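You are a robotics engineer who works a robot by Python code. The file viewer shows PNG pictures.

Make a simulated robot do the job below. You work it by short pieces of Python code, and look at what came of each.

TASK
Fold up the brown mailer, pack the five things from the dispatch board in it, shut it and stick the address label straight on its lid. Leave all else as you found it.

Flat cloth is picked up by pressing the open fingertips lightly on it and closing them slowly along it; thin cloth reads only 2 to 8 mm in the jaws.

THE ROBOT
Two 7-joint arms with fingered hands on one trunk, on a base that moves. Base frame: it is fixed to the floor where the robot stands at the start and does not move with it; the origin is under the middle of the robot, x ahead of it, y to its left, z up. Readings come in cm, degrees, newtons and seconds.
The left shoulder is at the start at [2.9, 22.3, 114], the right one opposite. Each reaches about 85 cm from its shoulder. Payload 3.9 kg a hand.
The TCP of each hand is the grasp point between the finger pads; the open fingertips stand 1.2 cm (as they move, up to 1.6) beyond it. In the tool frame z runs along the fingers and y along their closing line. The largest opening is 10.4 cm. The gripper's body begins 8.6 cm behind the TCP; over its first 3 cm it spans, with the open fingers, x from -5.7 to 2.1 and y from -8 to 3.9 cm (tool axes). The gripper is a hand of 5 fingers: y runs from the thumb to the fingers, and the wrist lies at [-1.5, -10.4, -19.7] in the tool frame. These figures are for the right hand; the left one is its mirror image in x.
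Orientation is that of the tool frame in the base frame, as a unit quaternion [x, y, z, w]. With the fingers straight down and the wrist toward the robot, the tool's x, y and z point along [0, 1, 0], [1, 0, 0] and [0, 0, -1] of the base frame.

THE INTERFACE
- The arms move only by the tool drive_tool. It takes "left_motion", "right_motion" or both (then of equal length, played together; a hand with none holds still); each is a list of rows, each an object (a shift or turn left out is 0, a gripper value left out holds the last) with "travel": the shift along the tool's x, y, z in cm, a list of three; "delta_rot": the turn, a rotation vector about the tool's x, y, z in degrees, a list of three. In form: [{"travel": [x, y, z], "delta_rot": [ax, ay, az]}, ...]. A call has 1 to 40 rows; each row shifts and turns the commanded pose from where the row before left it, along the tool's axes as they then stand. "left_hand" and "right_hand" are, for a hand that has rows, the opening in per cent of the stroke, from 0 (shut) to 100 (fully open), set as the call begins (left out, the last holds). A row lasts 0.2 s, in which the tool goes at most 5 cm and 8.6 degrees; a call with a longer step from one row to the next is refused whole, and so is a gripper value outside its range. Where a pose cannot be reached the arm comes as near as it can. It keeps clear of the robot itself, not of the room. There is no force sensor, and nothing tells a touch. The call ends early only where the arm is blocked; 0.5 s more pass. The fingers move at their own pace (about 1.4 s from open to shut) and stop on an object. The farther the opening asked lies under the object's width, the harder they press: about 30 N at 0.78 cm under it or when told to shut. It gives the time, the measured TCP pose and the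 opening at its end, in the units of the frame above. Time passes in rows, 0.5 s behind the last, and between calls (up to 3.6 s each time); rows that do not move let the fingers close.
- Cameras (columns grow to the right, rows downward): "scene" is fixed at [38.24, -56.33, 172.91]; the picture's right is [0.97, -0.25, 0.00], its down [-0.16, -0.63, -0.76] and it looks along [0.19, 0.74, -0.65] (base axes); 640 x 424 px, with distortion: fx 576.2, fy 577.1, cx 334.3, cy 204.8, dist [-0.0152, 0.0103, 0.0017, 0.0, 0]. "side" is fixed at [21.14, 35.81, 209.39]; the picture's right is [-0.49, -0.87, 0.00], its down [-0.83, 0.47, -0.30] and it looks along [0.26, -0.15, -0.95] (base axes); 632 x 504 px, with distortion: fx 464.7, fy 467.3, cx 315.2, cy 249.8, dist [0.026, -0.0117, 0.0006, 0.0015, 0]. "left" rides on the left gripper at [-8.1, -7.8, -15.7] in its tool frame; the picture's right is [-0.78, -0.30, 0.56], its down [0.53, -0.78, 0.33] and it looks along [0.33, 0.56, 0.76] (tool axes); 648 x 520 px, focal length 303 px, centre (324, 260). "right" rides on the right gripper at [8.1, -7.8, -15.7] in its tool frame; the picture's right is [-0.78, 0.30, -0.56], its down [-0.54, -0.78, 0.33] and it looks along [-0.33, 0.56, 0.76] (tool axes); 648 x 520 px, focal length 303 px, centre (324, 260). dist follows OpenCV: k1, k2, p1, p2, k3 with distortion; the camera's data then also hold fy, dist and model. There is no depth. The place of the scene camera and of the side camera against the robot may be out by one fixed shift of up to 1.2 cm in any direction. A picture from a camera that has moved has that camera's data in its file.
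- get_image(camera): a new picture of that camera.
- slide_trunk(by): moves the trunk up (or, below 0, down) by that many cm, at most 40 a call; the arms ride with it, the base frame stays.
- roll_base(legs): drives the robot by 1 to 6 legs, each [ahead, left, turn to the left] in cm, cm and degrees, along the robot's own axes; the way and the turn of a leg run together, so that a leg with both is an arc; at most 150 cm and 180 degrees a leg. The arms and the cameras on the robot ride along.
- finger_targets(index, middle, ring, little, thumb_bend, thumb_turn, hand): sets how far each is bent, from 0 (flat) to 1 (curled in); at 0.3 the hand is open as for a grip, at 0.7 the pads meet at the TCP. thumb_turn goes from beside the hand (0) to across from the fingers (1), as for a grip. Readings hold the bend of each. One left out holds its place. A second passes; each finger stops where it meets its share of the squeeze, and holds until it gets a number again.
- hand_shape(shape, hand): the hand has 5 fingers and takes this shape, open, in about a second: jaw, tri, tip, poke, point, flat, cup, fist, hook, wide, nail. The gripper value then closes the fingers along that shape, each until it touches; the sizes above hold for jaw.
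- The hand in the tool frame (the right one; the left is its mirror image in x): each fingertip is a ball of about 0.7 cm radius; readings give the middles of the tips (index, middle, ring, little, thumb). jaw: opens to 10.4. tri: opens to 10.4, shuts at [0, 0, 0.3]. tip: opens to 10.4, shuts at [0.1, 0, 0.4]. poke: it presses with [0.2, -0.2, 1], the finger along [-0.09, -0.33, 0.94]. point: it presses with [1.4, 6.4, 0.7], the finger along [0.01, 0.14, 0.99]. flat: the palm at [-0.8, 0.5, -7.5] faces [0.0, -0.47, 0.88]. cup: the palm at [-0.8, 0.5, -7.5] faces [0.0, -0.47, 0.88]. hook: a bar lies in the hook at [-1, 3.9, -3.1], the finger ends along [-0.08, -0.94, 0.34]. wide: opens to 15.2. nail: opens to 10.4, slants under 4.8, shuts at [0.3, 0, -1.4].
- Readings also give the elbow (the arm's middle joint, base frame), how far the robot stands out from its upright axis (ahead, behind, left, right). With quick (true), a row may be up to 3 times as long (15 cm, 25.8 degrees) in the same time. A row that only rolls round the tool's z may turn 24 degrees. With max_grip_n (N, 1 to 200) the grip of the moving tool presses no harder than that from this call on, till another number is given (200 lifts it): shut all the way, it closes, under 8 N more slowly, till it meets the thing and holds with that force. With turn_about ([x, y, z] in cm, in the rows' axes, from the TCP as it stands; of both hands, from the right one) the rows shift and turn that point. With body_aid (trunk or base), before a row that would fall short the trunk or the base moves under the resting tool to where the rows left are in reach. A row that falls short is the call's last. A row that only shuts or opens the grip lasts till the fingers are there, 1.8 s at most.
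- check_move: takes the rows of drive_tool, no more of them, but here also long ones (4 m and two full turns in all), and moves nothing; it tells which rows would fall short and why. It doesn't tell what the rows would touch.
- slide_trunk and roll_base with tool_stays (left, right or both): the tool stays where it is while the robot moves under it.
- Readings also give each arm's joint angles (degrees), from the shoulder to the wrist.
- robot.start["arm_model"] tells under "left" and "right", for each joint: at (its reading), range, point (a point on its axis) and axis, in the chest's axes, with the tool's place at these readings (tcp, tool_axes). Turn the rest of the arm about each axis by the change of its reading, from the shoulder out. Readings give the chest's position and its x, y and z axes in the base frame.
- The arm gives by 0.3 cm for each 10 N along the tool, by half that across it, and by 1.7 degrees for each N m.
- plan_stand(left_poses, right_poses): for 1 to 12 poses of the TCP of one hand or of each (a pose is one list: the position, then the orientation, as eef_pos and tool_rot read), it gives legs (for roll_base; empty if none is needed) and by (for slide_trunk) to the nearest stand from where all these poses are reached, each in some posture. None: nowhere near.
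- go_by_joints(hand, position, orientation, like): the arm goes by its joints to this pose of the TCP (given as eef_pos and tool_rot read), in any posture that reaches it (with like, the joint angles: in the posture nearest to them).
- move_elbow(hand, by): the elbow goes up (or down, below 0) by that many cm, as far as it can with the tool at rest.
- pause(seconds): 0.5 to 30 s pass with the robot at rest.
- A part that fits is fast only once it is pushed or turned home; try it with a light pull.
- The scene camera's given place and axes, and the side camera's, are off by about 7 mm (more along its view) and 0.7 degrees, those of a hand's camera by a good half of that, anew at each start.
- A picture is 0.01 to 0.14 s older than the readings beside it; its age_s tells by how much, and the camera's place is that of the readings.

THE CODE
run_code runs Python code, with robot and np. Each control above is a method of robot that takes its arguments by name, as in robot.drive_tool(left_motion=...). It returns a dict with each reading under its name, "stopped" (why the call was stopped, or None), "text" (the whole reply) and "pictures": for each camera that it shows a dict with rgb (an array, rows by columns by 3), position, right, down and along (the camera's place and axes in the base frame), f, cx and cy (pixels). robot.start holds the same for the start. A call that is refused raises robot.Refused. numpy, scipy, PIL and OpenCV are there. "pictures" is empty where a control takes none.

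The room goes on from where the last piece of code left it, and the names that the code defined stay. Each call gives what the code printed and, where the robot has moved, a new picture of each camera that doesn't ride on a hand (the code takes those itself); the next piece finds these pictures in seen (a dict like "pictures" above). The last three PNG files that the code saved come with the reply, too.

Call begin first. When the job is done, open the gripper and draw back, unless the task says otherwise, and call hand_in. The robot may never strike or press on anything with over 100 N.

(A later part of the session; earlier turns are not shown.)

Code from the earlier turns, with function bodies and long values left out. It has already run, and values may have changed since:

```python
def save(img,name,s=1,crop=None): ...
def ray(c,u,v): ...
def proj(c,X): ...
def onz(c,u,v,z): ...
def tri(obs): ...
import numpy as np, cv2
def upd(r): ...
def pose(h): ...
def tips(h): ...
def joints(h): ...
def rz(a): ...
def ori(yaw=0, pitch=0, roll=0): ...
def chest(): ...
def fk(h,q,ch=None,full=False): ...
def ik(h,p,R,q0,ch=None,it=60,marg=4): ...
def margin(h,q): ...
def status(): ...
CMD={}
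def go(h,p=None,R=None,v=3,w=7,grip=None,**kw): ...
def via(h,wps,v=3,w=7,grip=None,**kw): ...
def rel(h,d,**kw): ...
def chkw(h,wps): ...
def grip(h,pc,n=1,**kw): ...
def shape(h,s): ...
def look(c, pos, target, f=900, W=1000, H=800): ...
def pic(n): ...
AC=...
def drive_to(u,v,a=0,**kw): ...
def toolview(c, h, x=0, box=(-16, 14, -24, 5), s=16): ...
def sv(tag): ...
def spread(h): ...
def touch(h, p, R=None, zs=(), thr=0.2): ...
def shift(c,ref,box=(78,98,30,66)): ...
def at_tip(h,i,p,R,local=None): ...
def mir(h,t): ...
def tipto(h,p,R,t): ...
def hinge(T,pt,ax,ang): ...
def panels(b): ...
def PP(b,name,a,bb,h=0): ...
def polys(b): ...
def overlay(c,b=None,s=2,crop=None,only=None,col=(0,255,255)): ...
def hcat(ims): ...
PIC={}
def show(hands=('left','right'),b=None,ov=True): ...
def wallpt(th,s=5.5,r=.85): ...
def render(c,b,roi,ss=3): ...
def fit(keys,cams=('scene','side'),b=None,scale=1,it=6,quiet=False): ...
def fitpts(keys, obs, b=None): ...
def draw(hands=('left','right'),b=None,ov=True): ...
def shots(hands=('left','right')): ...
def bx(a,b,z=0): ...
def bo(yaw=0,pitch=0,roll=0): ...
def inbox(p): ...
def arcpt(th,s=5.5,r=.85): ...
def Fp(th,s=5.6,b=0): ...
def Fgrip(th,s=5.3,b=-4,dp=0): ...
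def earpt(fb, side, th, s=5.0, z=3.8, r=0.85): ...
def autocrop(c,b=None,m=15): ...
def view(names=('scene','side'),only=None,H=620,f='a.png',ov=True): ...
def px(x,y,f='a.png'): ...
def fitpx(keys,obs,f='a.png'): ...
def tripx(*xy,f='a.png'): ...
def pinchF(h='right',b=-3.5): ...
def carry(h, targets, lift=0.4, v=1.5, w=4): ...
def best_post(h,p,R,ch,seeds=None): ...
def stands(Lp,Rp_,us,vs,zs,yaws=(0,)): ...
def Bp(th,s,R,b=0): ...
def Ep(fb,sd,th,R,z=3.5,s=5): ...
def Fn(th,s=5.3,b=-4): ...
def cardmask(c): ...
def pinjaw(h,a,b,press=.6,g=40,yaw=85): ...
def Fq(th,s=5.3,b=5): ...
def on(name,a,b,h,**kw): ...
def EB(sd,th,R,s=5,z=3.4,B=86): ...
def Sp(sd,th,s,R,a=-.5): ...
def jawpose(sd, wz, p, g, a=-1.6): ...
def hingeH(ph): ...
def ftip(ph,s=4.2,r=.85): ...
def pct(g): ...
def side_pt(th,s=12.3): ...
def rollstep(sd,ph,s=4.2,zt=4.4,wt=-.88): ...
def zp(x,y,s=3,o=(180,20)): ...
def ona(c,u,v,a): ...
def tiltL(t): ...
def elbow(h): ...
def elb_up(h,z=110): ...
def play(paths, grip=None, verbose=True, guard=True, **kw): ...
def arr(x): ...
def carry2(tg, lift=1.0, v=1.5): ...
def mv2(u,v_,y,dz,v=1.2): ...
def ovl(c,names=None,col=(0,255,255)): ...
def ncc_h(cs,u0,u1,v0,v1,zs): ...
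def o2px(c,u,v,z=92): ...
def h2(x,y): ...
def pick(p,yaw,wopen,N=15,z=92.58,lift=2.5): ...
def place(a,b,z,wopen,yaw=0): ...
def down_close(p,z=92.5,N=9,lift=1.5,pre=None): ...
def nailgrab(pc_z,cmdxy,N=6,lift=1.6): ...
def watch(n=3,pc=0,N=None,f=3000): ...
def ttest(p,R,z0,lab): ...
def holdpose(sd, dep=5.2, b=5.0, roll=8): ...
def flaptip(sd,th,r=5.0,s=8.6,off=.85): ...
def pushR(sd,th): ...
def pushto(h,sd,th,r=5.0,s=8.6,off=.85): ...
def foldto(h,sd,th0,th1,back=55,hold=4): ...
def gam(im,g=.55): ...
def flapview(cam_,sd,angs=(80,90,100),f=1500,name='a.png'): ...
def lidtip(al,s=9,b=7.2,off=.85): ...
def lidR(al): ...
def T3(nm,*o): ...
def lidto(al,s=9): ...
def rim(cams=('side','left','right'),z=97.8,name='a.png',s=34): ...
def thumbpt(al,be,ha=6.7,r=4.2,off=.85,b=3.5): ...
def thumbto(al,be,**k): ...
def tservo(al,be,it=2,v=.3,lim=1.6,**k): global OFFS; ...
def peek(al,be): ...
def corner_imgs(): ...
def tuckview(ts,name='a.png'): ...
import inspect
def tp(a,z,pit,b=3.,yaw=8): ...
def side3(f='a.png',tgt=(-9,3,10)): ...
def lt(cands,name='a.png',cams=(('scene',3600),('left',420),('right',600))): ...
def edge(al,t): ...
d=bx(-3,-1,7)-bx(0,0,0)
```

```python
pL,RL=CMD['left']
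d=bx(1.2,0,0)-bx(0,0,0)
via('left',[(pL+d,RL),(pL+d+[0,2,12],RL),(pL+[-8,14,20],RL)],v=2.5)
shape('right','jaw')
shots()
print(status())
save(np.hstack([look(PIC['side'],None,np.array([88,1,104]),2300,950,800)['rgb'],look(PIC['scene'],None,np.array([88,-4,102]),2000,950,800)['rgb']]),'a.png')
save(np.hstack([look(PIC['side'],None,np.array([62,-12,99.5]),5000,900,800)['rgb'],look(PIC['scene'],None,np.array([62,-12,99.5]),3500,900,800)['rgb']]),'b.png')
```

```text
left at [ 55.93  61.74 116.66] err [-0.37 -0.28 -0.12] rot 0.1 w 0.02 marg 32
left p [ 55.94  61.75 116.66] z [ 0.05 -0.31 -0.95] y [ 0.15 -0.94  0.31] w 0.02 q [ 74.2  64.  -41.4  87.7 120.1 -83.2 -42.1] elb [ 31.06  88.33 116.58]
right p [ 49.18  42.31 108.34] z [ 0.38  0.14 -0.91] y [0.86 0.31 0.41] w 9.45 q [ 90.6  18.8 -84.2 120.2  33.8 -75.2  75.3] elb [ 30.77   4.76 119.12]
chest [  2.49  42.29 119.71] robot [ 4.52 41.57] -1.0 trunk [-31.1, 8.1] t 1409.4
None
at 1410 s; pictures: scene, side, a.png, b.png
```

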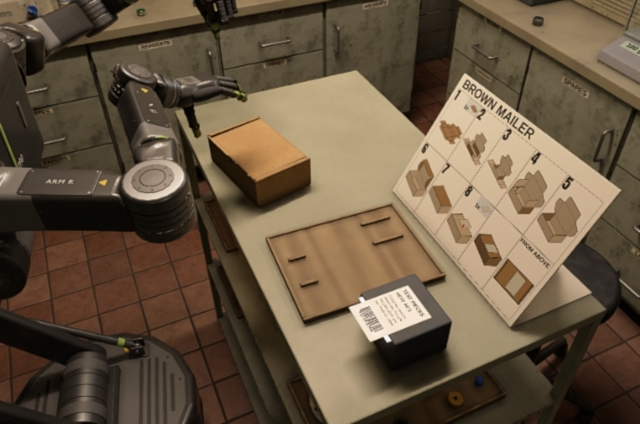

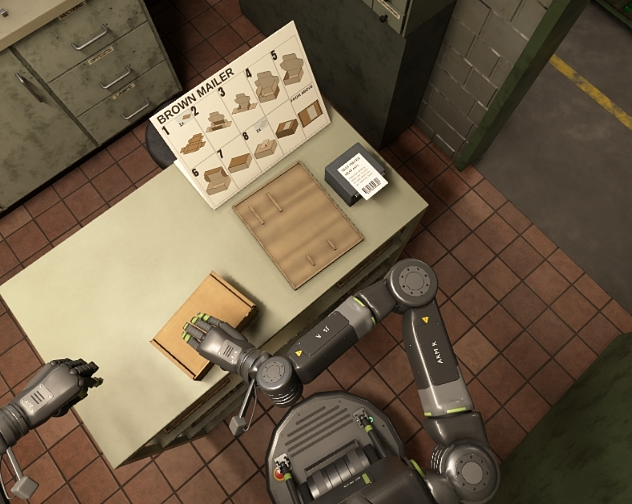

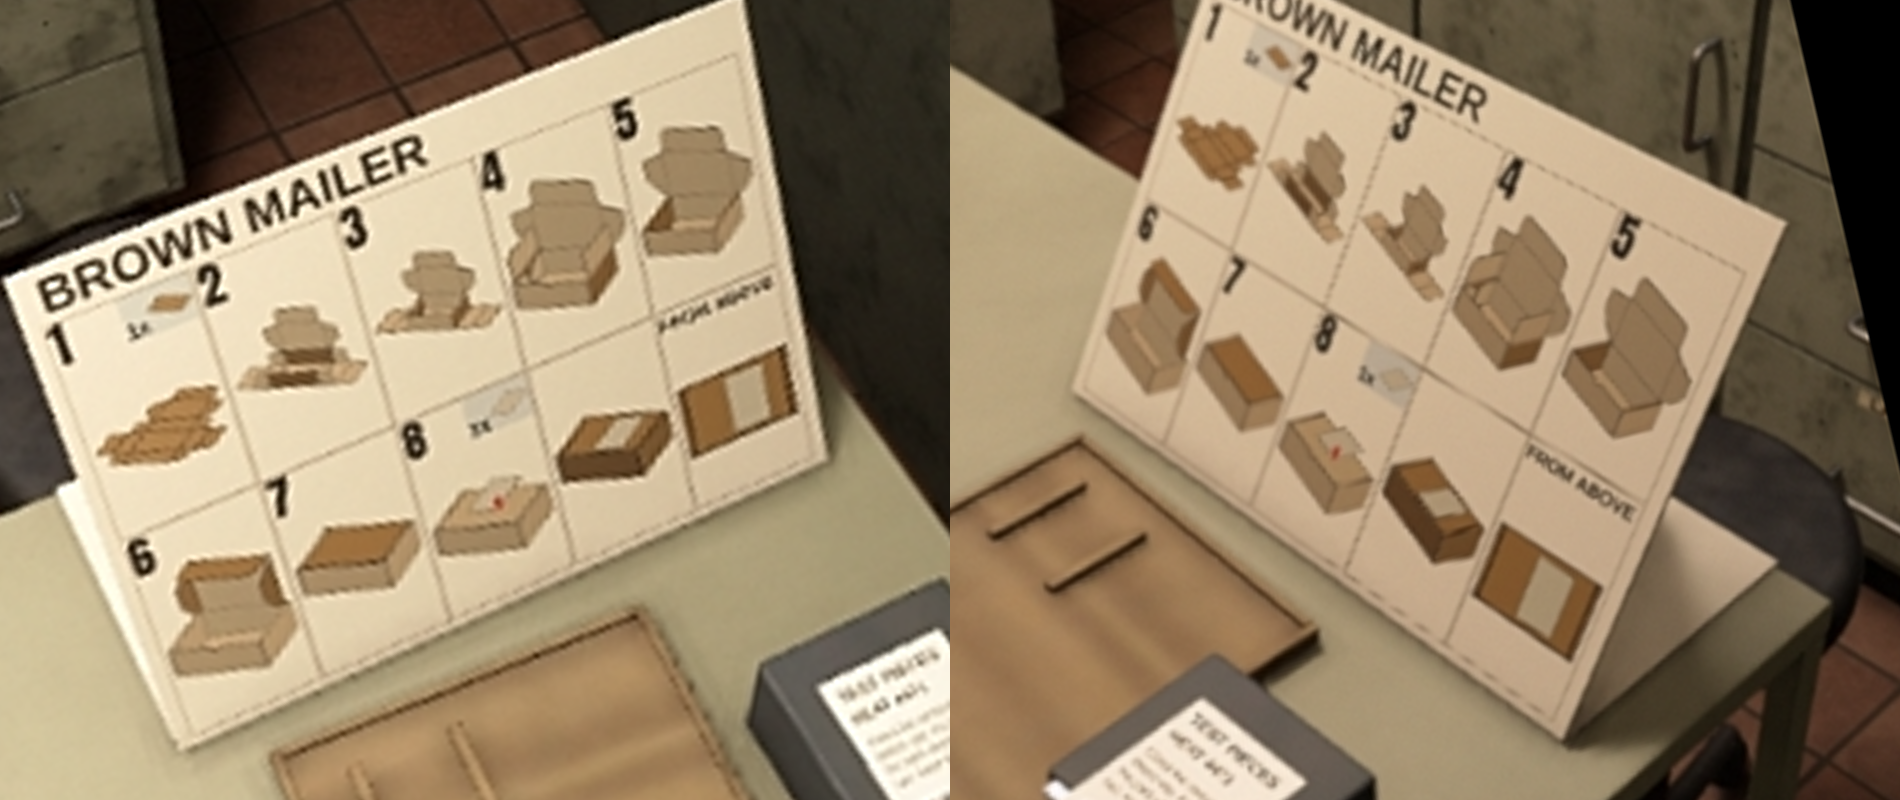

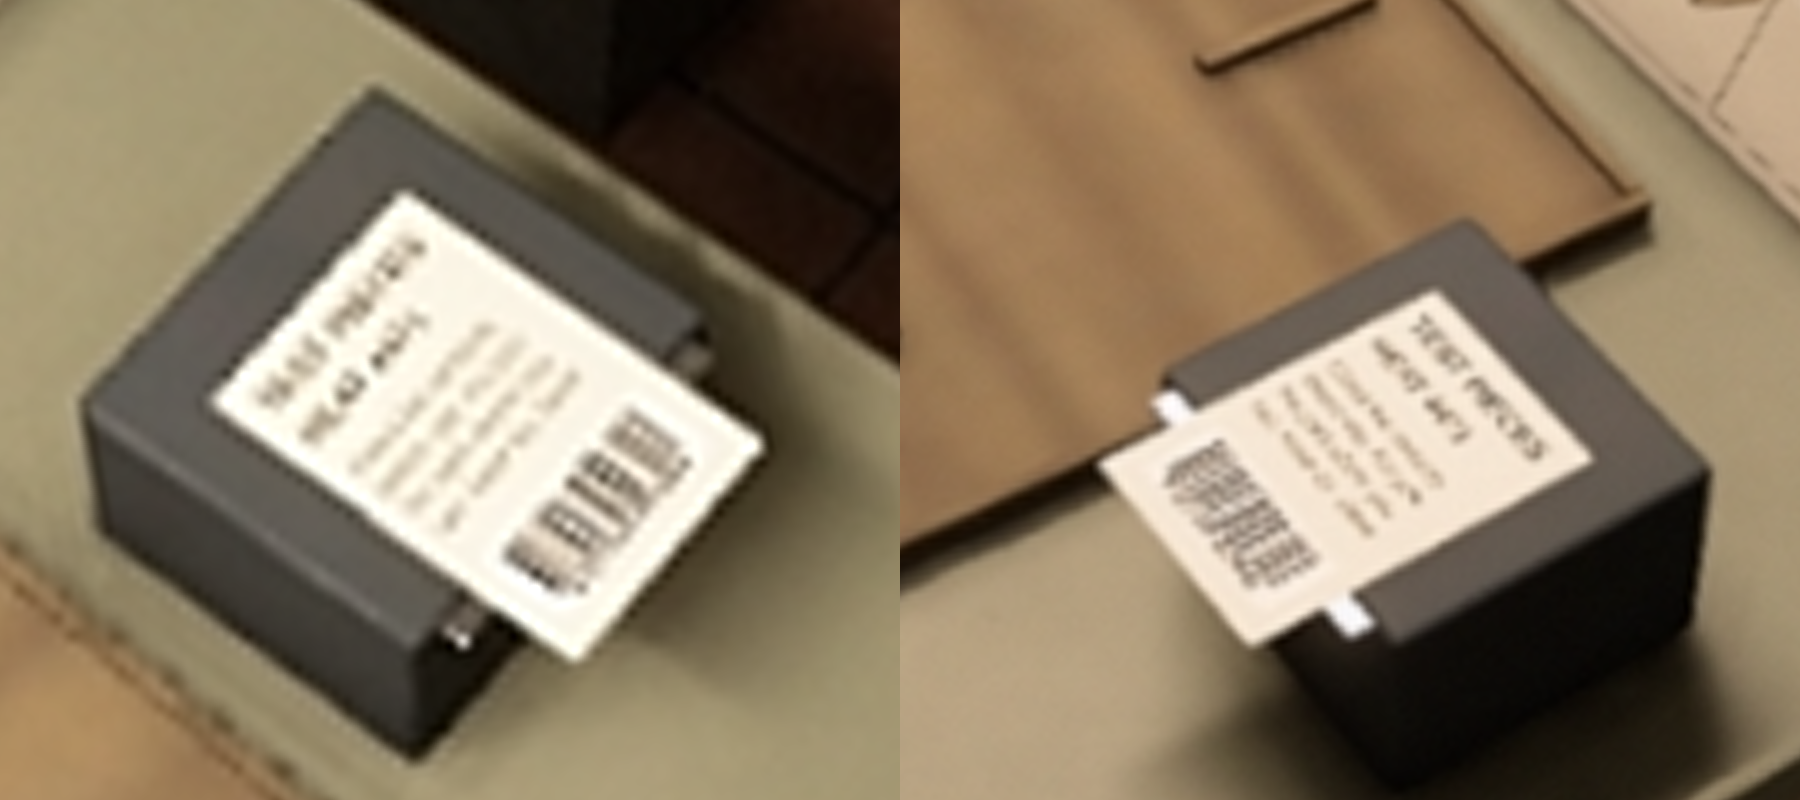

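```python
Ls=look(PIC['side'],None,np.array([62,-12,99.5]),5000,900,800); Lc=look(PIC['scene'],None,np.array([62,-12,99.5]),3500,900,800)
cs={'FL':((210,404),(1434-900,289)),'FR':((405,190),(1595-900,460)),'NR':((768,442),(1252-900,648)),'NL':((576,663),(1097-900,461)),
    'dFL':((82,400),(1467-900,216)),'dFR':((372,87),(1712-900,472)),'dNL':((415,645),(1163-900,378)),'dNR':((702,318),(1395-900,645))}
LB={}
for k,(s,c) in cs.items():
    p,e=tri([(Ls,*s),(Lc,*c)]); LB[k]=p; print(k,p.round(2),e)
for a,b in (('FL','FR'),('NL','NR'),('NL','FL'),('NR','FR')):
    d=LB[b]-LB[a]; print(a,b,np.linalg.norm(d).round(2),np.degrees(np.arctan2(d[1],d[0])).round(1))
for j in robot.start['arm_model']['right']['joints'] if 'joints' in robot.start['arm_model']['right'] else robot.start['arm_model']['right']: print(j)
```

```text
FL [67.09 -8.8  97.96] [0.01, 0.01]
FR [ 67.13 -16.57  97.98] [0.0, 0.0]
NR [ 55.66 -16.64  97.98] [0.05, 0.05]
NL [55.61 -8.9  98.07] [0.0, 0.0]
dFL [69.64 -6.91 97.88] [0.02, 0.02]
dFR [ 69.79 -18.53  97.66] [0.03, 0.03]
dNL [59.02 -6.99 97.59] [0.07, 0.07]
dNR [ 59.08 -18.5   97.67] [0.02, 0.02]
FL FR 7.77 -89.7
NL NR 7.74 -89.6
NL FL 11.49 0.5
NR FR 11.47 0.3
at
range
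point
axis
slides
tcp
tool_axes
at 1410 s; pictures: none, as the robot has not moved
```

```python
am=robot.start['arm_model']['right']
print(am['range']); print(am['at'])
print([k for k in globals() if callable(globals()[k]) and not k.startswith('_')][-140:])
import dis
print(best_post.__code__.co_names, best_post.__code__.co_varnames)
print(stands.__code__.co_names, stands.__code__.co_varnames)
print(chest())
```

```text
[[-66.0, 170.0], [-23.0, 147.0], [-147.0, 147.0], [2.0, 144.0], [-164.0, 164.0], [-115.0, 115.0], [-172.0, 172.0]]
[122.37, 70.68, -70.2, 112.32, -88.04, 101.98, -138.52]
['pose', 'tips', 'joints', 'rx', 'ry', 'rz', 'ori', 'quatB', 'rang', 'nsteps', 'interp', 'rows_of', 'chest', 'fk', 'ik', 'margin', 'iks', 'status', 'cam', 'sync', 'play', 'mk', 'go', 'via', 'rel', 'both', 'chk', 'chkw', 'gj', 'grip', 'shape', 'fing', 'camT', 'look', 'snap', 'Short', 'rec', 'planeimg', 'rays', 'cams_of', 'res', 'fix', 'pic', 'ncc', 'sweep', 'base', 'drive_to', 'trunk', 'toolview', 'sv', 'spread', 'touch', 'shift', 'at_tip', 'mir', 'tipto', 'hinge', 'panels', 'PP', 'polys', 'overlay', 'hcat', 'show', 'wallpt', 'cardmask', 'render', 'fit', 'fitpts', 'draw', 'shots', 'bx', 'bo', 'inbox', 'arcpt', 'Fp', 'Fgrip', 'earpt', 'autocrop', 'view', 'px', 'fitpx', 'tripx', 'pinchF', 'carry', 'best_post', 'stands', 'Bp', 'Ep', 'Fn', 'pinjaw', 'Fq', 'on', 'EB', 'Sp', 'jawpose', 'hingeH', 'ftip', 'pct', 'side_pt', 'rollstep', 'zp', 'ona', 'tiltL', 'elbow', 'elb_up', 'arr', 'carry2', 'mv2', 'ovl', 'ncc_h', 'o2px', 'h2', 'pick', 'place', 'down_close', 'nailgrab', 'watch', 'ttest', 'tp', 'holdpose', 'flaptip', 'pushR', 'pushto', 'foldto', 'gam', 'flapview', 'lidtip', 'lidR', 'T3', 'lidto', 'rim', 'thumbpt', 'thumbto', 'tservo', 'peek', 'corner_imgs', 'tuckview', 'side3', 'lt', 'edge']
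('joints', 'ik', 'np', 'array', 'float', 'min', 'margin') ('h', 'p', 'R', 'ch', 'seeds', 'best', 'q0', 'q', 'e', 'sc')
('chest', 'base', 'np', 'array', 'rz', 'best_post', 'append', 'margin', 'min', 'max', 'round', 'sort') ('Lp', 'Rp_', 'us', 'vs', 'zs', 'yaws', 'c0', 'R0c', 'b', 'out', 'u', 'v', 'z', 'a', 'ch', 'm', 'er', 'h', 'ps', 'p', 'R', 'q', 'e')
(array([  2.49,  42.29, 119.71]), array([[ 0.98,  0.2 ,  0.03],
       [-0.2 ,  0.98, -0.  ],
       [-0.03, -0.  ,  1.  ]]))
at 1410 s; pictures: none, as the robot has not moved
```

```python
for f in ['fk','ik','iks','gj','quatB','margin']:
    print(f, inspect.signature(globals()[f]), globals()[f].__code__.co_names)
x=fk('right',joints('right'),chest())
print(x)
print(pose('right'),elbow('right'))
```

```text
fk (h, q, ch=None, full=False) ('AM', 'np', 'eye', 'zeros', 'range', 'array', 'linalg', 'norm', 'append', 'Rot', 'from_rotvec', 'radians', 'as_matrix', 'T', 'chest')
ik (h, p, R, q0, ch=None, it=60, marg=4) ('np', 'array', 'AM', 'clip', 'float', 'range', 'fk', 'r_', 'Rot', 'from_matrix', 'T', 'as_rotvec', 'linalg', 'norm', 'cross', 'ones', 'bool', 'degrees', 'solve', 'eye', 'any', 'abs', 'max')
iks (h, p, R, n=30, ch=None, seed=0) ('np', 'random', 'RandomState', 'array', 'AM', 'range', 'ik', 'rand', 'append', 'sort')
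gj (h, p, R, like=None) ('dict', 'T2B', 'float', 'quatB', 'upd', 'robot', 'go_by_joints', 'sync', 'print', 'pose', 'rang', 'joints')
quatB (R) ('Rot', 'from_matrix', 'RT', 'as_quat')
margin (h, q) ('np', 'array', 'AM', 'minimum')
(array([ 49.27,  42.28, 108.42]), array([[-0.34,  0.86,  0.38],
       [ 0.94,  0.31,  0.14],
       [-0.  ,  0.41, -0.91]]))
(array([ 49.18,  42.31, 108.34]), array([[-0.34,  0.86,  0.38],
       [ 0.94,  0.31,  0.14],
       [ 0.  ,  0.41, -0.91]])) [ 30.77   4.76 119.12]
at 1410 s; pictures: none, as the robot has not moved
```

```python
x=fk('right',joints('right'),chest(),full=True)
print(len(x)); print(np.array(x[2]).round(1)); 
def chat(u,v,z,a=0):
    c0,R0c=chest(); return (np.array([u-2.0,v,z]),rz(a+11.6)@R0c)
def sols(h,p,R,ch,n=24):
    out=[]; rs=np.random.RandomState(1); rg=np.array(robot.start['arm_model'][h]['range'])
    for i in range(n):
        q,e=ik(h,p,R,rg[:,0]+(rg[:,1]-rg[:,0])*(.15+.7*rs.rand(7)),ch)[:2]
        if np.max(e)<.05: out.append(q)
    return out
def Rup(pit,yaw=0):   # thumb beneath, tool z 'pit' from straight down
    return ori(yaw,pit)
def Rdn(tilt,yaw=0):  # thumb on top, tool z tilted down by tilt
    return ori(yaw,90-tilt)@rz(180)
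print(Rup(70).round(2)); print(Rdn(0).round(2))
for nm,R in (('up90',Rup(90)),('up70',Rup(70)),('dn0',Rdn(0)),('dn20',Rdn(20))):
    for (u,v,z) in ((0,10,120),(0,10,108)):
        ch=chat(u,v,z); S=sols('right',np.array([56.6,-12.7,98]),R,ch)
        S.sort(key=lambda q:-np.min(margin('right',q)))
        print(nm,(u,v,z),len(S))
        for q in S[:3]:
            x=fk('right',q,ch,full=True); print('   ',q.round(0),np.min(margin('right',q)).round(0),np.array(x[2])[3].round(0),np.array(x[2])[5].round(0))
```

```text
4
[[  3.3  26.4 119.7]
 [  2.   19.6 119.7]
 [ 10.4  14.6 119.6]
 [ 31.2   4.8 119.4]
 [ 33.3  14.4 120.4]
 [ 33.3  34.9 122.2]
 [ 37.8  36.5 119.5]]
[[ 0.    0.34  0.94]
 [ 1.    0.    0.  ]
 [ 0.    0.94 -0.34]]
[[ 0. -0.  1.]
 [-1. -0.  0.]
 [ 0. -1. -0.]]
up90 (0, 10, 120) 21
    [ 21.  36. -46.  89.  73.  59. -43.] 55.0 [ 12. -31.  95.] [ 37. -14.  88.]
    [ 14.  30. -33.  89.  62.  50. -38.] 53.0 [ 10. -28.  92.] [ 37. -14.  88.]
    [ 28.  41. -59.  89.  81.  66. -45.] 49.0 [ 15. -32.  97.] [ 37. -14.  88.]
up90 (0, 10, 108) 19
    [ 11.  17. -10. 108.  61.  19. -50.] 36.0 [  9. -21.  77.] [ 37. -14.  88.]
    [ 39.  50. -61. 108. 100.  62. -60.] 36.0 [ 16. -36.  91.] [ 37. -14.  88.]
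    [  11.   18.  -12.  108. -116.  -21.  128.] 36.0 [  9. -22.  78.] [ 37. -14.  88.]
up70 (0, 10, 120) 21
    [ 17.  41. -40. 106. 107.  43. -73.] 38.0 [ 11. -33.  96.] [ 34. -14.  95.]
    [ 26.  47. -53. 106. 111.  52. -68.] 38.0 [ 13. -35.  99.] [ 34. -14.  95.]
    [ 23.  45. -49. 106. -70. -49. 110.] 38.0 [ 12. -35.  98.] [ 34. -14.  95.]
up70 (0, 10, 108) 22
    [ 27.  46. -36. 120. 137.  46. -97.] 24.0 [ 14. -35.  87.] [ 34. -14.  95.]
    [ 14.  16.  -7. 120. -20. -27.  33.] 24.0 [ 11. -21.  78.] [ 34. -14.  95.]
    [ 21.  38. -25. 120. -40. -39.  72.] 24.0 [ 12. -32.  84.] [ 34. -14.  95.]
dn0 (0, 10, 120) 15
    [  50.   49.  -62.  116.   18.  -70. -115.] 28.0 [ 20. -36. 106.] [ 37. -11. 108.]
    [  50.   49.  -62.  116.   18.  -70. -115.] 28.0 [ 20. -36. 106.] [ 37. -11. 108.]
    [  50.   49.  -61.  116.   18.  -70. -116.] 28.0 [ 20. -36. 106.] [ 37. -11. 108.]
dn0 (0, 10, 108) 17
    [  60.   47.  -51.  120.   33.  -85. -124.] 24.0 [ 23. -35.  97.] [ 37. -11. 108.]
    [  65.   50.  -57.  120.   35.  -82. -120.] 24.0 [ 23. -36.  99.] [ 37. -11. 108.]
    [  73.   53.  -67.  120.   37.  -79. -115.] 24.0 [ 23. -37. 102.] [ 37. -11. 108.]
dn20 (0, 10, 120) 20
    [  80.   50.  -86.  109.   53.  -72. -116.] 35.0 [ 24. -36. 116.] [ 42. -11. 115.]
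    [  88.   50.  -96.  109. -125.   68.   68.] 35.0 [ 25. -36. 119.] [ 42. -11. 115.]
    [  93.   49. -102.  109. -124.   65.   70.] 35.0 [ 25. -36. 120.] [ 42. -11. 115.]
dn20 (0, 10, 108) 18
    [ 109.   49. -100.  108. -107.   73.   63.] 36.0 [ 24. -36. 115.] [ 42. -11. 115.]
    [  98.   50.  -86.  108. -112.   80.   60.] 35.0 [ 25. -36. 111.] [ 42. -11. 115.]
    [ 123.   46. -119.  108. -101.   62.   66.] 28.0 [ 23. -35. 120.] [ 42. -11. 115.]
at 1410 s; pictures: none, as the robot has not moved
```

```python
rel('right',[0,-4,6],v=2)
pk=[(np.array([48,-12.7,99.]),ori(0,78)),(np.array([56.6,-12.7,98.]),ori(0,78)),(np.array([50,-12.7,106.]),ori(0,72))]
pl_=[(bx(-4.5,0,16),bo(0,72)),(bx(-4.5,0,11),bo(0,70)),(bx(-12,0,13),bo(0,70))]
seedR=np.array([22,45,-48,106,-70,-48,110.])
def evalst(ps,u,v,z,a,h='right',seed=None):
    ch=chat(u,v,z,a); out=[]; q=seedR if seed is None else seed
    for p,R in ps:
        q,e=ik(h,p,R,q,ch)[:2]; x=fk(h,q,ch,full=True); out.append((q.round(0).tolist(),float(np.min(margin(h,q)).round(0)),np.array(x[2])[3].round(0).tolist(),float(np.round(np.max(e),2))))
    return out
for st in ((-4,6,120,0),(-8,6,120,0),(0,10,120,0)):
    print(st); [print('  ',o) for o in evalst(pk,*st)]
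for st in ((-4,50,120,0),(-2,50,120,-10),(-6,44,120,0),(2,46,120,-10)):
    print(st); [print('  ',o) for o in evalst(pl_,*st)]
    ch=chat(*st)
    for R in (bo(-90,18),bo(-70,25),bo(-50,25)):
        S=sols('left',bx(3.5,0,8.5),R,ch,10); print('     L',len(S),max([np.min(margin('left',q)) for q in S]).round(0) if S else None)
```

```text
right at [ 49.25  38.41 114.23] err [-0.07 -0.34  0.09] rot 0.1 w 9.61 marg 23
(-4, 6, 120, 0)
   ([18.0, 41.0, -50.0, 110.0, -84.0, -56.0, 112.0], 34.0, [6.0, -37.0, 96.0], 0.01)
   ([28.0, 34.0, -51.0, 92.0, -86.0, -50.0, 120.0], 52.0, [12.0, -33.0, 96.0], 0.0)
   ([23.0, 42.0, -43.0, 120.0, -58.0, -51.0, 89.0], 24.0, [9.0, -37.0, 97.0], 0.01)
(-8, 6, 120, 0)
   ([23.0, 38.0, -50.0, 103.0, -84.0, -53.0, 114.0], 41.0, [5.0, -35.0, 96.0], 0.01)
   ([34.0, 30.0, -51.0, 83.0, -88.0, -47.0, 124.0], 48.0, [11.0, -31.0, 96.0], 0.0)
   ([28.0, 38.0, -43.0, 112.0, -58.0, -47.0, 90.0], 32.0, [7.0, -36.0, 97.0], 0.01)
(0, 10, 120, 0)
   ([10.0, 50.0, -48.0, 117.0, -86.0, -59.0, 116.0], 27.0, [7.0, -37.0, 98.0], 0.0)
   ([22.0, 42.0, -48.0, 100.0, -86.0, -52.0, 122.0], 44.0, [12.0, -33.0, 97.0], 0.0)
   ([16.0, 53.0, -41.0, 127.0, -60.0, -53.0, 96.0], 17.0, [9.0, -38.0, 100.0], 0.0)
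(-4, 50, 120, 0)
   ([35.0, 34.0, -52.0, 111.0, -56.0, -43.0, 91.0], 33.0, [14.0, 11.0, 97.0], 0.0)
   ([30.0, 32.0, -52.0, 107.0, -64.0, -41.0, 97.0], 37.0, [13.0, 11.0, 96.0], 0.01)
   ([23.0, 40.0, -52.0, 123.0, -61.0, -47.0, 91.0], 21.0, [9.0, 8.0, 96.0], 0.02)
     L 7 11.0
     L 6 36.0
     L 7 38.0
(-2, 50, 120, -10)
   ([38.0, 24.0, -57.0, 107.0, -57.0, -38.0, 89.0], 37.0, [13.0, 12.0, 96.0], 0.01)
   ([34.0, 23.0, -57.0, 103.0, -65.0, -36.0, 96.0], 41.0, [11.0, 13.0, 95.0], 0.01)
   ([28.0, 32.0, -57.0, 120.0, -60.0, -42.0, 88.0], 24.0, [7.0, 9.0, 95.0], 0.0)
     L 6 42.0
     L 7 53.0
     L 8 50.0
(-6, 44, 120, 0)
   ([38.0, 23.0, -54.0, 104.0, -57.0, -44.0, 87.0], 40.0, [15.0, 10.0, 96.0], 0.01)
   ([35.0, 22.0, -55.0, 99.0, -64.0, -42.0, 94.0], 45.0, [14.0, 11.0, 95.0], 0.01)
   ([28.0, 29.0, -55.0, 117.0, -60.0, -49.0, 85.0], 27.0, [10.0, 7.0, 94.0], 0.02)
     L 0 None
     L 7 39.0
     L 7 44.0
(2, 46, 120, -10)
   ([35.0, 21.0, -60.0, 113.0, -57.0, -44.0, 82.0], 31.0, [16.0, 10.0, 94.0], 0.0)
   ([31.0, 21.0, -61.0, 108.0, -65.0, -42.0, 89.0], 36.0, [14.0, 11.0, 93.0], 0.01)
   ([24.0, 28.0, -62.0, 125.0, -62.0, -48.0, 81.0], 19.0, [10.0, 8.0, 93.0], 0.02)
     L 6 52.0
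     L 7 52.0
     L 8 42.0
at 1413 s; pictures: scene, side
```

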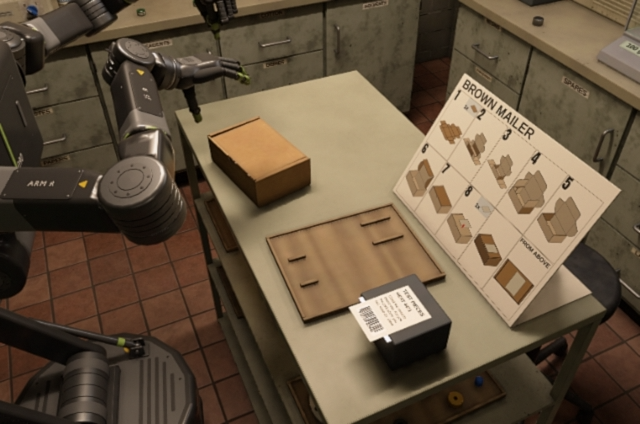

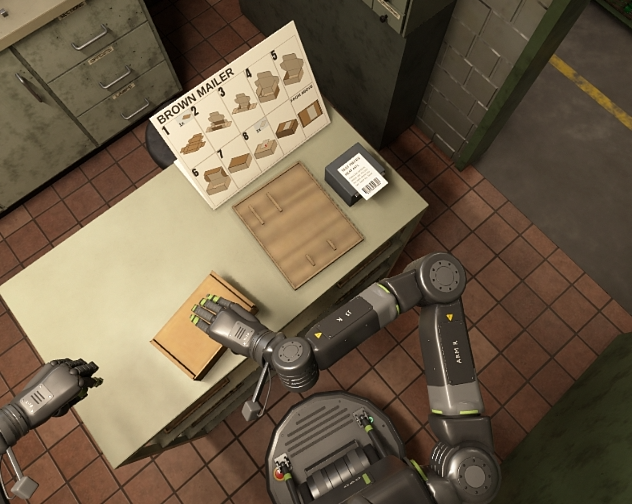

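```python
shots()
for px_ in ((631,338),(590,365),(560,420),(535,495)):
    print(px_,[onz(PIC['side'],*px_,z).round(0)[:2].tolist() for z in (0,50,90,130)])
save(gam(PIC['side']['rgb'],.55),'a.png',2)
```

```text
(631, 338) [[-42.0, -90.0], [-26.0, -61.0], [-12.0, -37.0], [1.0, -14.0]]
(590, 365) [[-38.0, -67.0], [-23.0, -43.0], [-10.0, -25.0], [2.0, -6.0]]
(560, 420) [[-45.0, -40.0], [-28.0, -23.0], [-14.0, -9.0], [-0.0, 4.0]]
(535, 495) [[-57.0, -11.0], [-37.0, -1.0], [-21.0, 7.0], [-5.0, 15.0]]
at 1416 s; pictures: a.png
```

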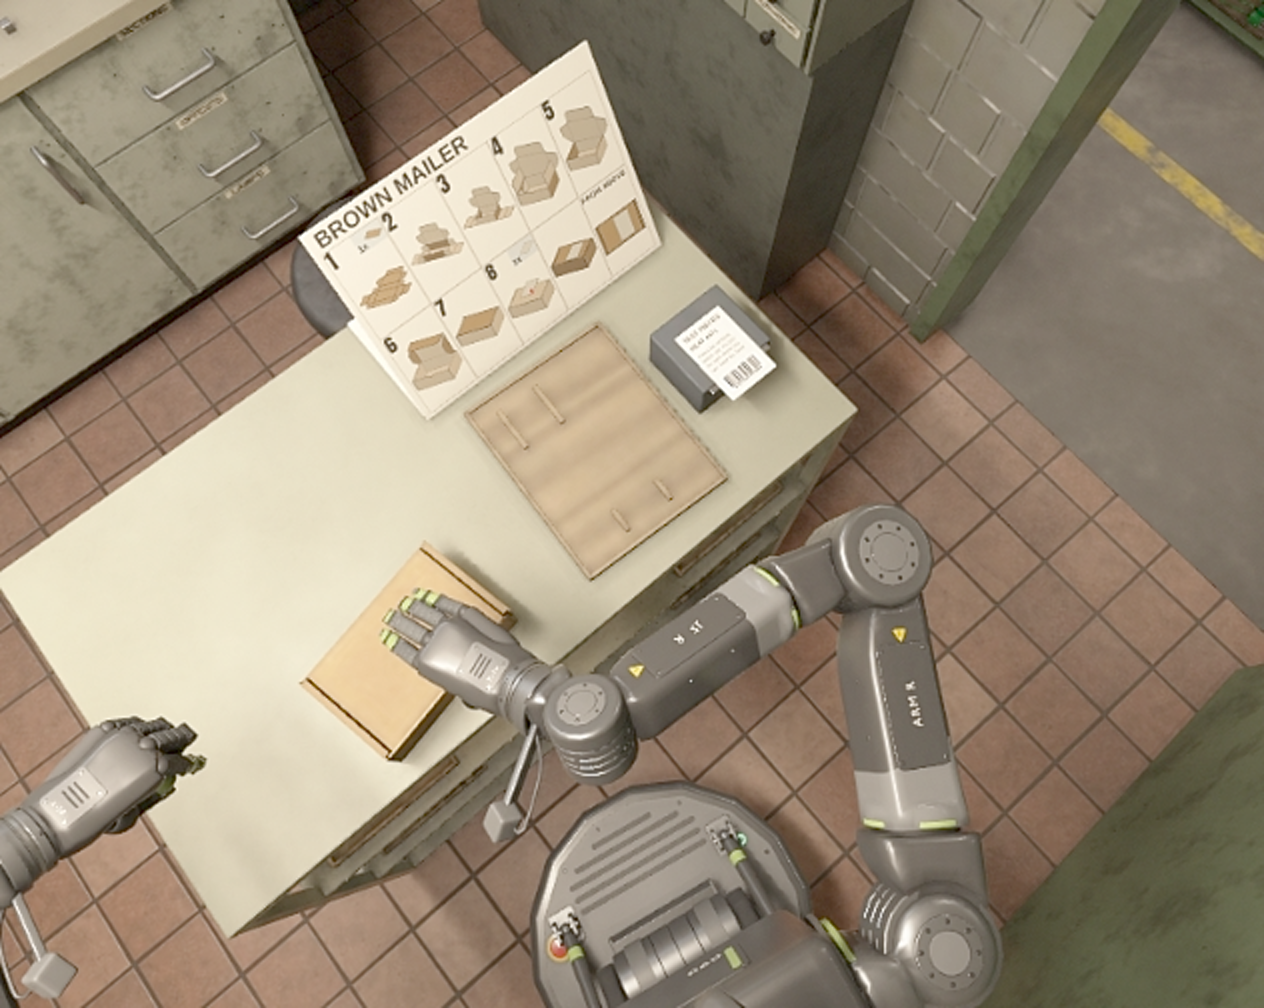

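```python
for px_ in ((617,333),(560,398),(502,462)):
    print(px_,onz(PIC['side'],*px_,0).round(0))
s0=robot.start['pictures']
print(robot.start.get('stands out'))
save(np.hstack([gam(s0['side']['rgb'],.55),gam(AC[18]['rgb'],.55)]),'a.png',1.5)
```

```text
(617, 333) [-37. -87.   0.]
(560, 398) [-39. -47.   0.]
(502, 462) [-41. -10.   0.]
[48.0, 39.1, 60.8, 59.7]
at 1416 s; pictures: a.png
```

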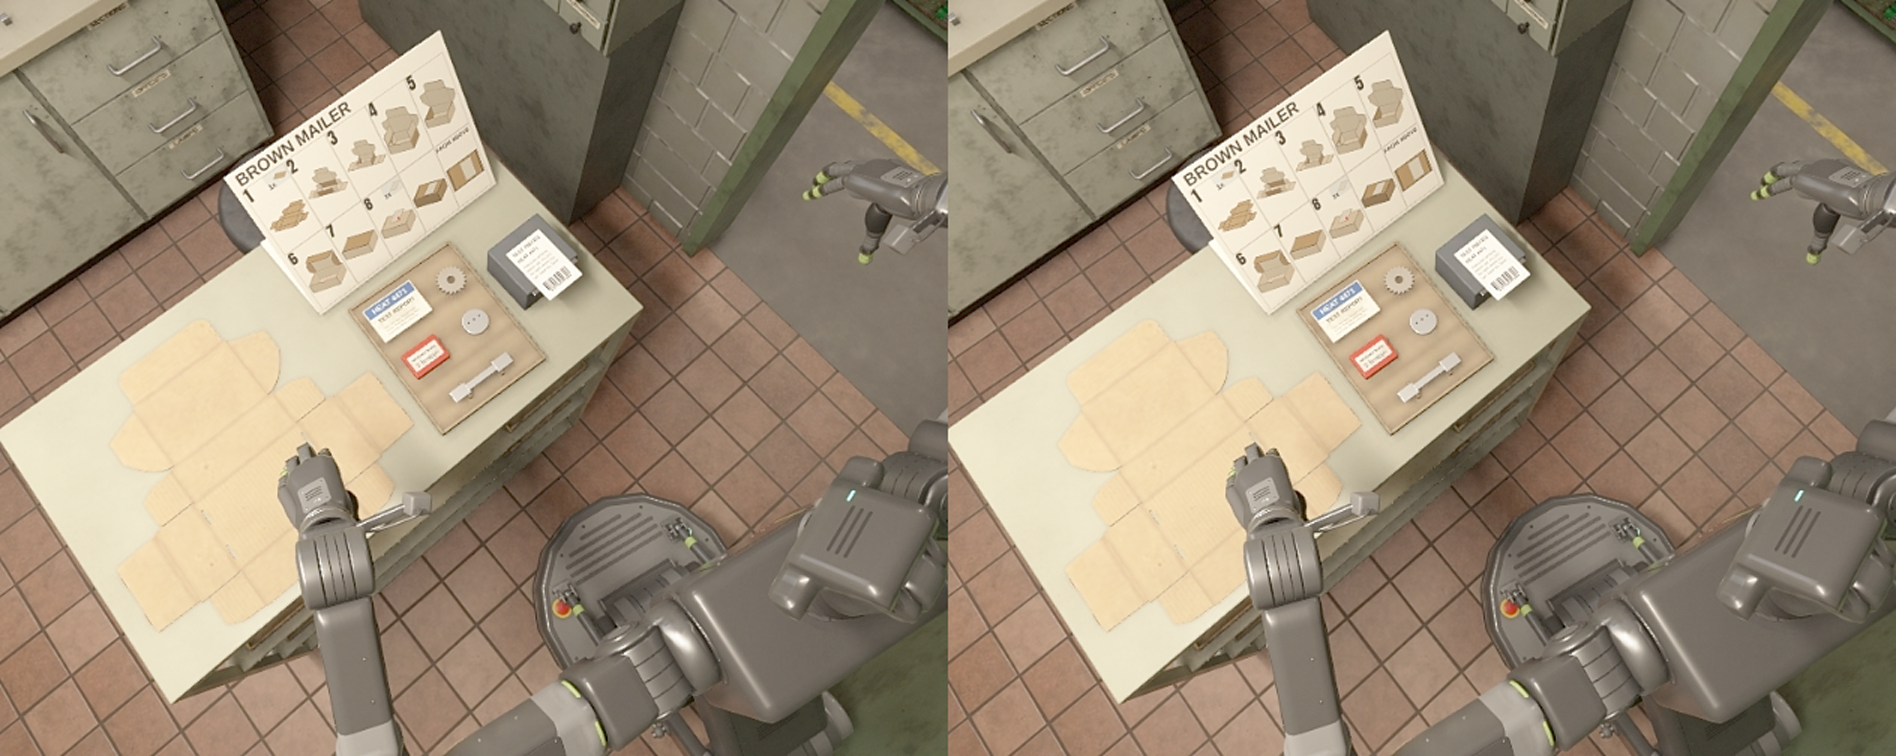

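```python
drive_to(-2,4,0)
print(status())
```

```text
base [-1.99  3.49  0.2 ]
left p [ 44.41  33.6  116.81] z [ 0.11 -0.29 -0.95] y [ 0.34 -0.89  0.31] w 0.02 q [ 73.9  64.  -41.4  87.7 120.1 -83.  -42.3] elb [ 15.11  55.   116.46]
right p [ 42.51   9.32 114.38] z [ 0.35  0.21 -0.91] y [0.78 0.48 0.41] w 9.61 q [ 96.3  25.7 -78.1 121.5  45.2 -74.   69.2] elb [ 29.94 -31.23 122.54]
chest [ -4.11   3.63 119.96] robot [-1.99  3.49] 10.8 trunk [-31.3, 7.8] t 1421.3
None
at 1421 s; pictures: scene, side
```

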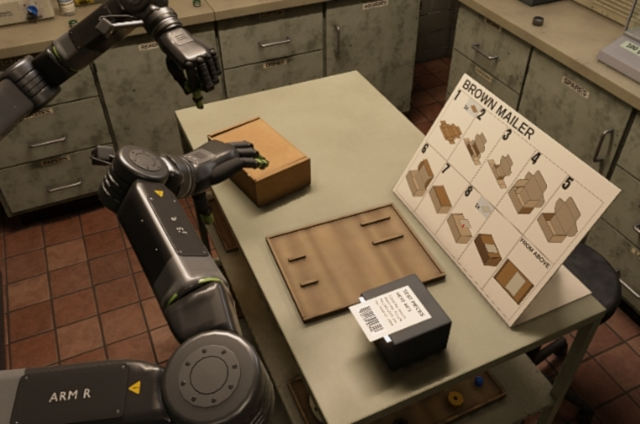

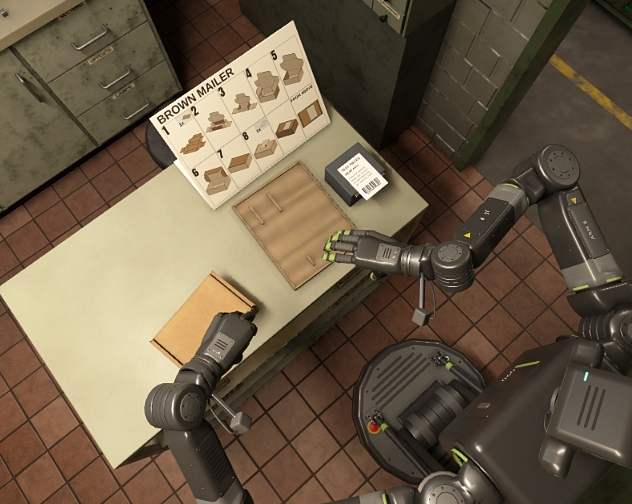

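```python
w=[(np.array([52,-16,113.]),ori(0,35))]
print(chkw('right',w)['text'][:200])
via('right',w,v=3)
shape('right','tri')
print(elbow('right'),joints('right'))
c1=pic('right')
go('right',np.array([50,-16,108.]),ori(0,52),v=2)
print(elbow('right'),joints('right'))
c2=pic('right')
def lab_ov(c,f=900,W=900,H=800,pts=None):
    pts=np.array([LB[k] for k in ('FL','FR','NR','NL')]) if pts is None else pts
    Lk=look(c,None,pts.mean(0),f,W,H); im=Lk['rgb'].copy()
    for q in proj(Lk,pts): cv2.circle(im,tuple(np.round(q).astype(int)),3,(255,0,0),1)
    return im,Lk
(i1,L1),(i2,L2)=lab_ov(c1,1300),lab_ov(c2,1300)
save(np.hstack([i1,i2]),'a.png')
```

```text
every row is in reach
right fingertips at the last pose, as now bent (base frame): [[58.8, -4.5, 116.1], [59.2, -6.2, 116.1], [59.3, -7.9, 116.4], [58.4, -9.6, 117.8], [49.4, -6.9, 109.5]]
every row is in reach
right fingertips at the last pose, as now bent (base frame): [[58.8, -4.5, 116.1], [59.2, -6.2, 116.1], [59.3, -7.9, 116.4], [58.4, -9.6, 117.8], [49.4, -6.9, 109.5]]
right at [ 52.1  -15.73 113.11] err [0.1  0.27 0.11] rot 0.1 w 9.61 marg 19
[ 19.79 -44.78 119.2 ] [ 87.4  56.  -78.9 125.3  24.1 -73.2  75.9]
right at [ 49.94 -15.89 108.04] err [-0.06  0.11  0.04] rot 0.2 w 9.61 marg 11
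[ 17.29 -45.79 113.14] [ 71.6  59.5 -83.8 133.  -14.  -73.4  90.9]
at 1429 s; pictures: scene, side, a.png
```

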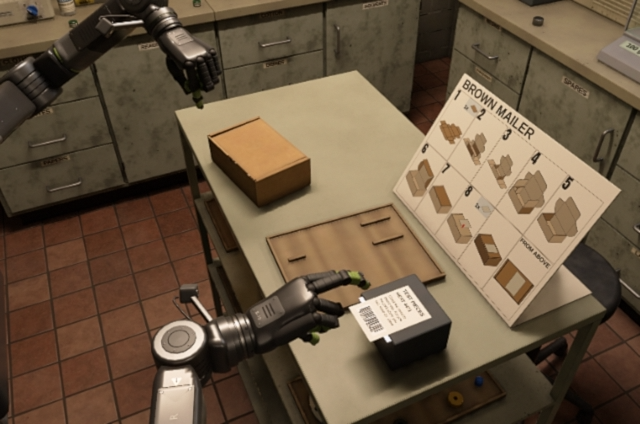

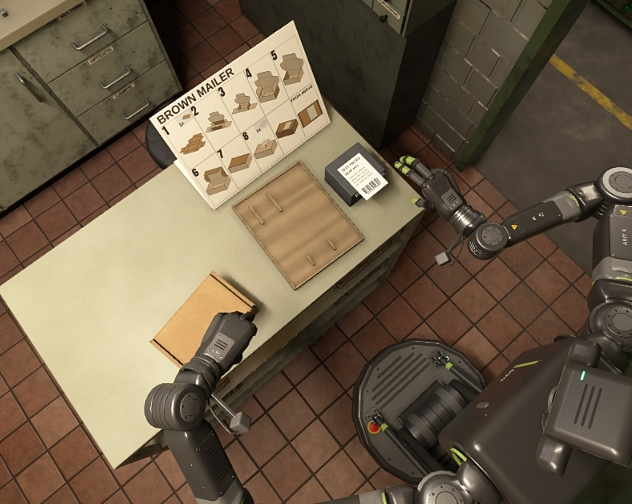

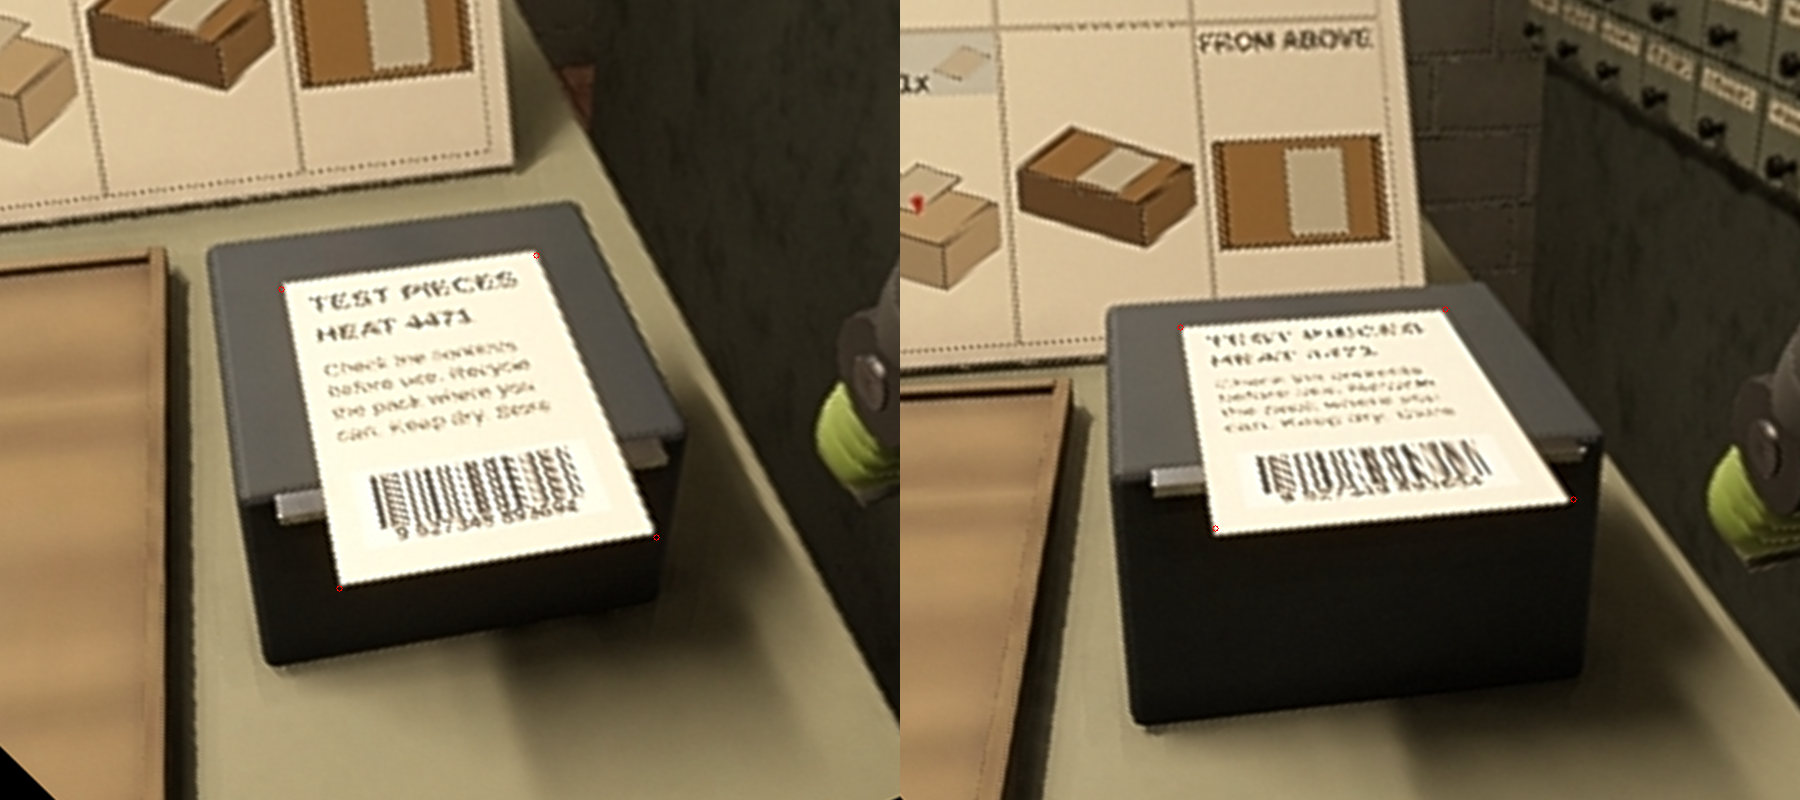

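```python
o,d=ray(L2,1300-900,195); tgt=o+d*55
o,d=ray(L2,1110-900,190); tgt2=o+d*55
save(np.hstack([look(c2,None,tgt,4500,900,800)['rgb'],look(c2,None,tgt2,4500,900,800)['rgb']]),'a.png')
p,R=pose('right'); print((R.T@(tips('right')-p).T).T.round(2))
```

```text
[[ 0.89  5.8   0.33]
 [-0.83  5.89  0.37]
 [-2.47 -0.7  -5.48]
 [-3.63 -0.88 -6.2 ]
 [-0.01 -5.89  0.22]]
at 1429 s; pictures: a.png
```

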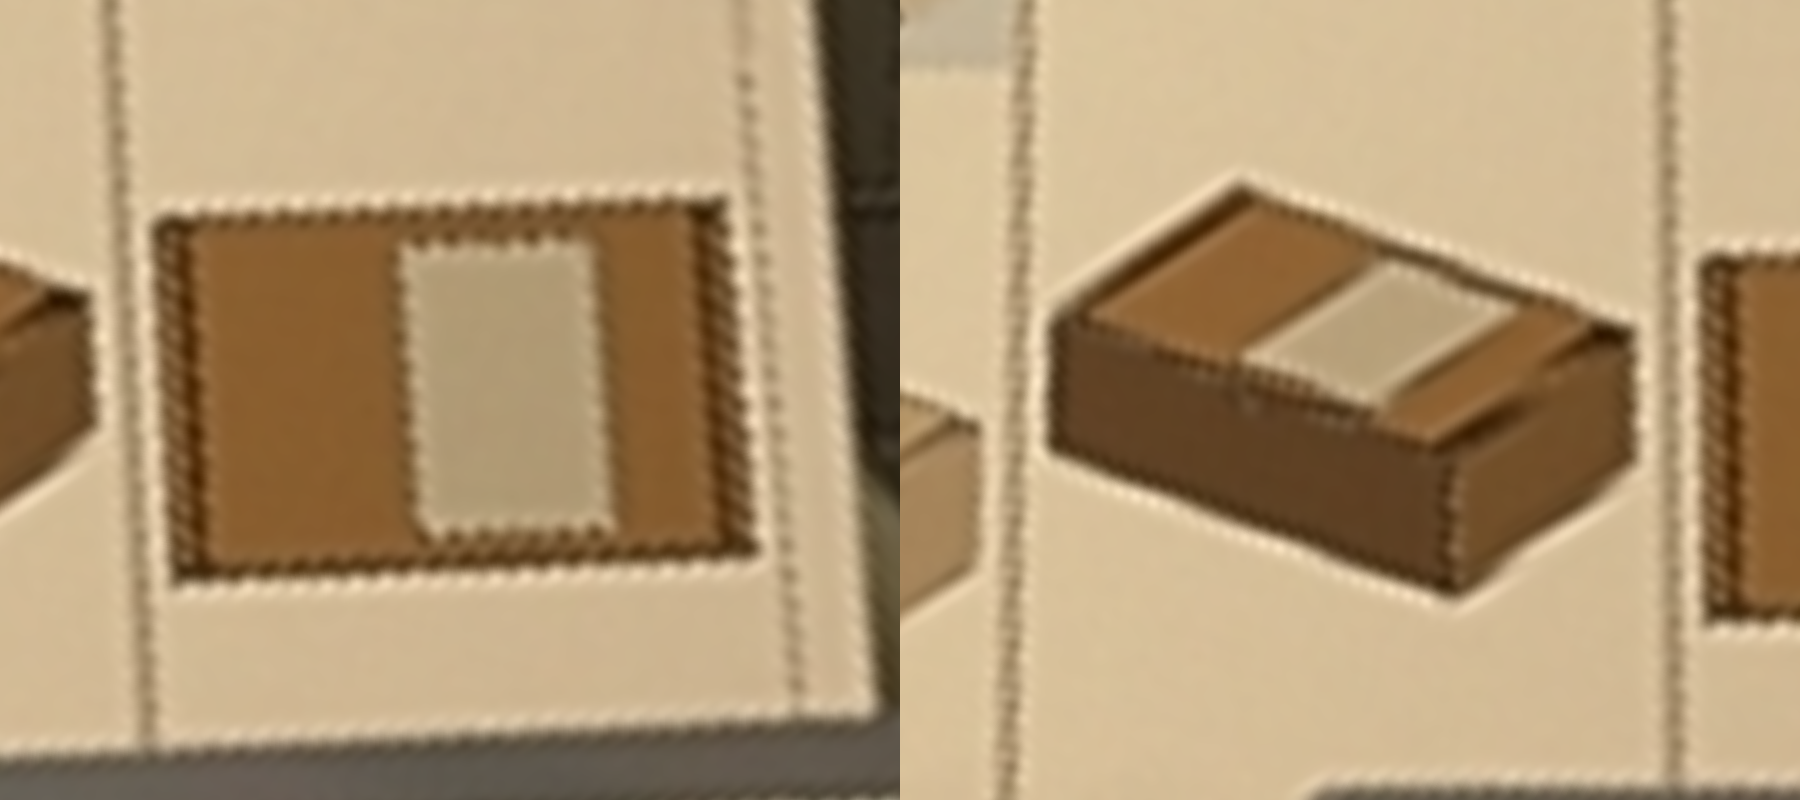

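```python
grip('right',32,5)
RG=ori(0.4,76); PIN=np.array([56.8,-12.75,98.0])
TG=PIN-RG@np.array([0,0,.3])
w=[(np.array([51,-14,104.]),ori(0,64)),(TG+[-5,0,.3],RG)]
print(chkw('right',w)['text'][:200])
via('right',w,v=1.5,w=4)
print(elbow('right'),joints('right'))
p,R=pose('right'); print((R.T@(tips('right')-p).T).T.round(2)); print(tips('right').round(2))
def labview(tgt,f='a.png'):
    shots()
    save(np.hstack([gam(look(PIC['scene'],None,tgt,2600,640,700)['rgb']),gam(look(PIC['side'],None,tgt,3200,640,700)['rgb']),gam(look(PIC['right'],None,tgt,700,640,700)['rgb'])]),f)
labview(np.array([56,-12.7,98]))
```

```text
right at [ 49.91 -15.85 108.05] err [-0.09  0.15  0.05] rot 0.3 w 3.28 marg 11
every row is in reach
right fingertips at the last pose, as now bent (base frame): [[53.8, -1.9, 100.6], [54.0, -3.6, 100.7], [48.1, -6.4, 99.0], [47.6, -7.7, 99.1], [52.7, -3.0, 95.9]]
every row is in reach
right fingertips at the last pose, as now bent (base frame): [[53.8, -1.9, 100.6], [54.0, -3.6, 100.7], [48.1, -6.4, 99.0], [47.6, -7.7, 99.1], [52.7, -3.0, 95.9]]
right at [ 51.63 -12.57  98.34] err [ 0.12  0.18 -0.03] rot 0.3 w 3.29 marg 34
[ 18.94 -40.43 103.84] [ 53.3  45.2 -94.  108.6 -65.6 -81.  115.5]
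[[ 0.81  2.43  0.4 ]
 [-0.89  2.44  0.3 ]
 [-2.47 -0.7  -5.48]
 [-3.62 -0.74 -6.19]
 [-0.04 -2.5   0.33]]
[[ 52.6  -11.76 100.6 ]
 [ 52.51 -13.46 100.64]
 [ 46.15 -15.06  98.97]
 [ 45.45 -16.21  99.1 ]
 [ 51.35 -12.61  95.83]]
at 1436 s; pictures: scene, side, a.png
```

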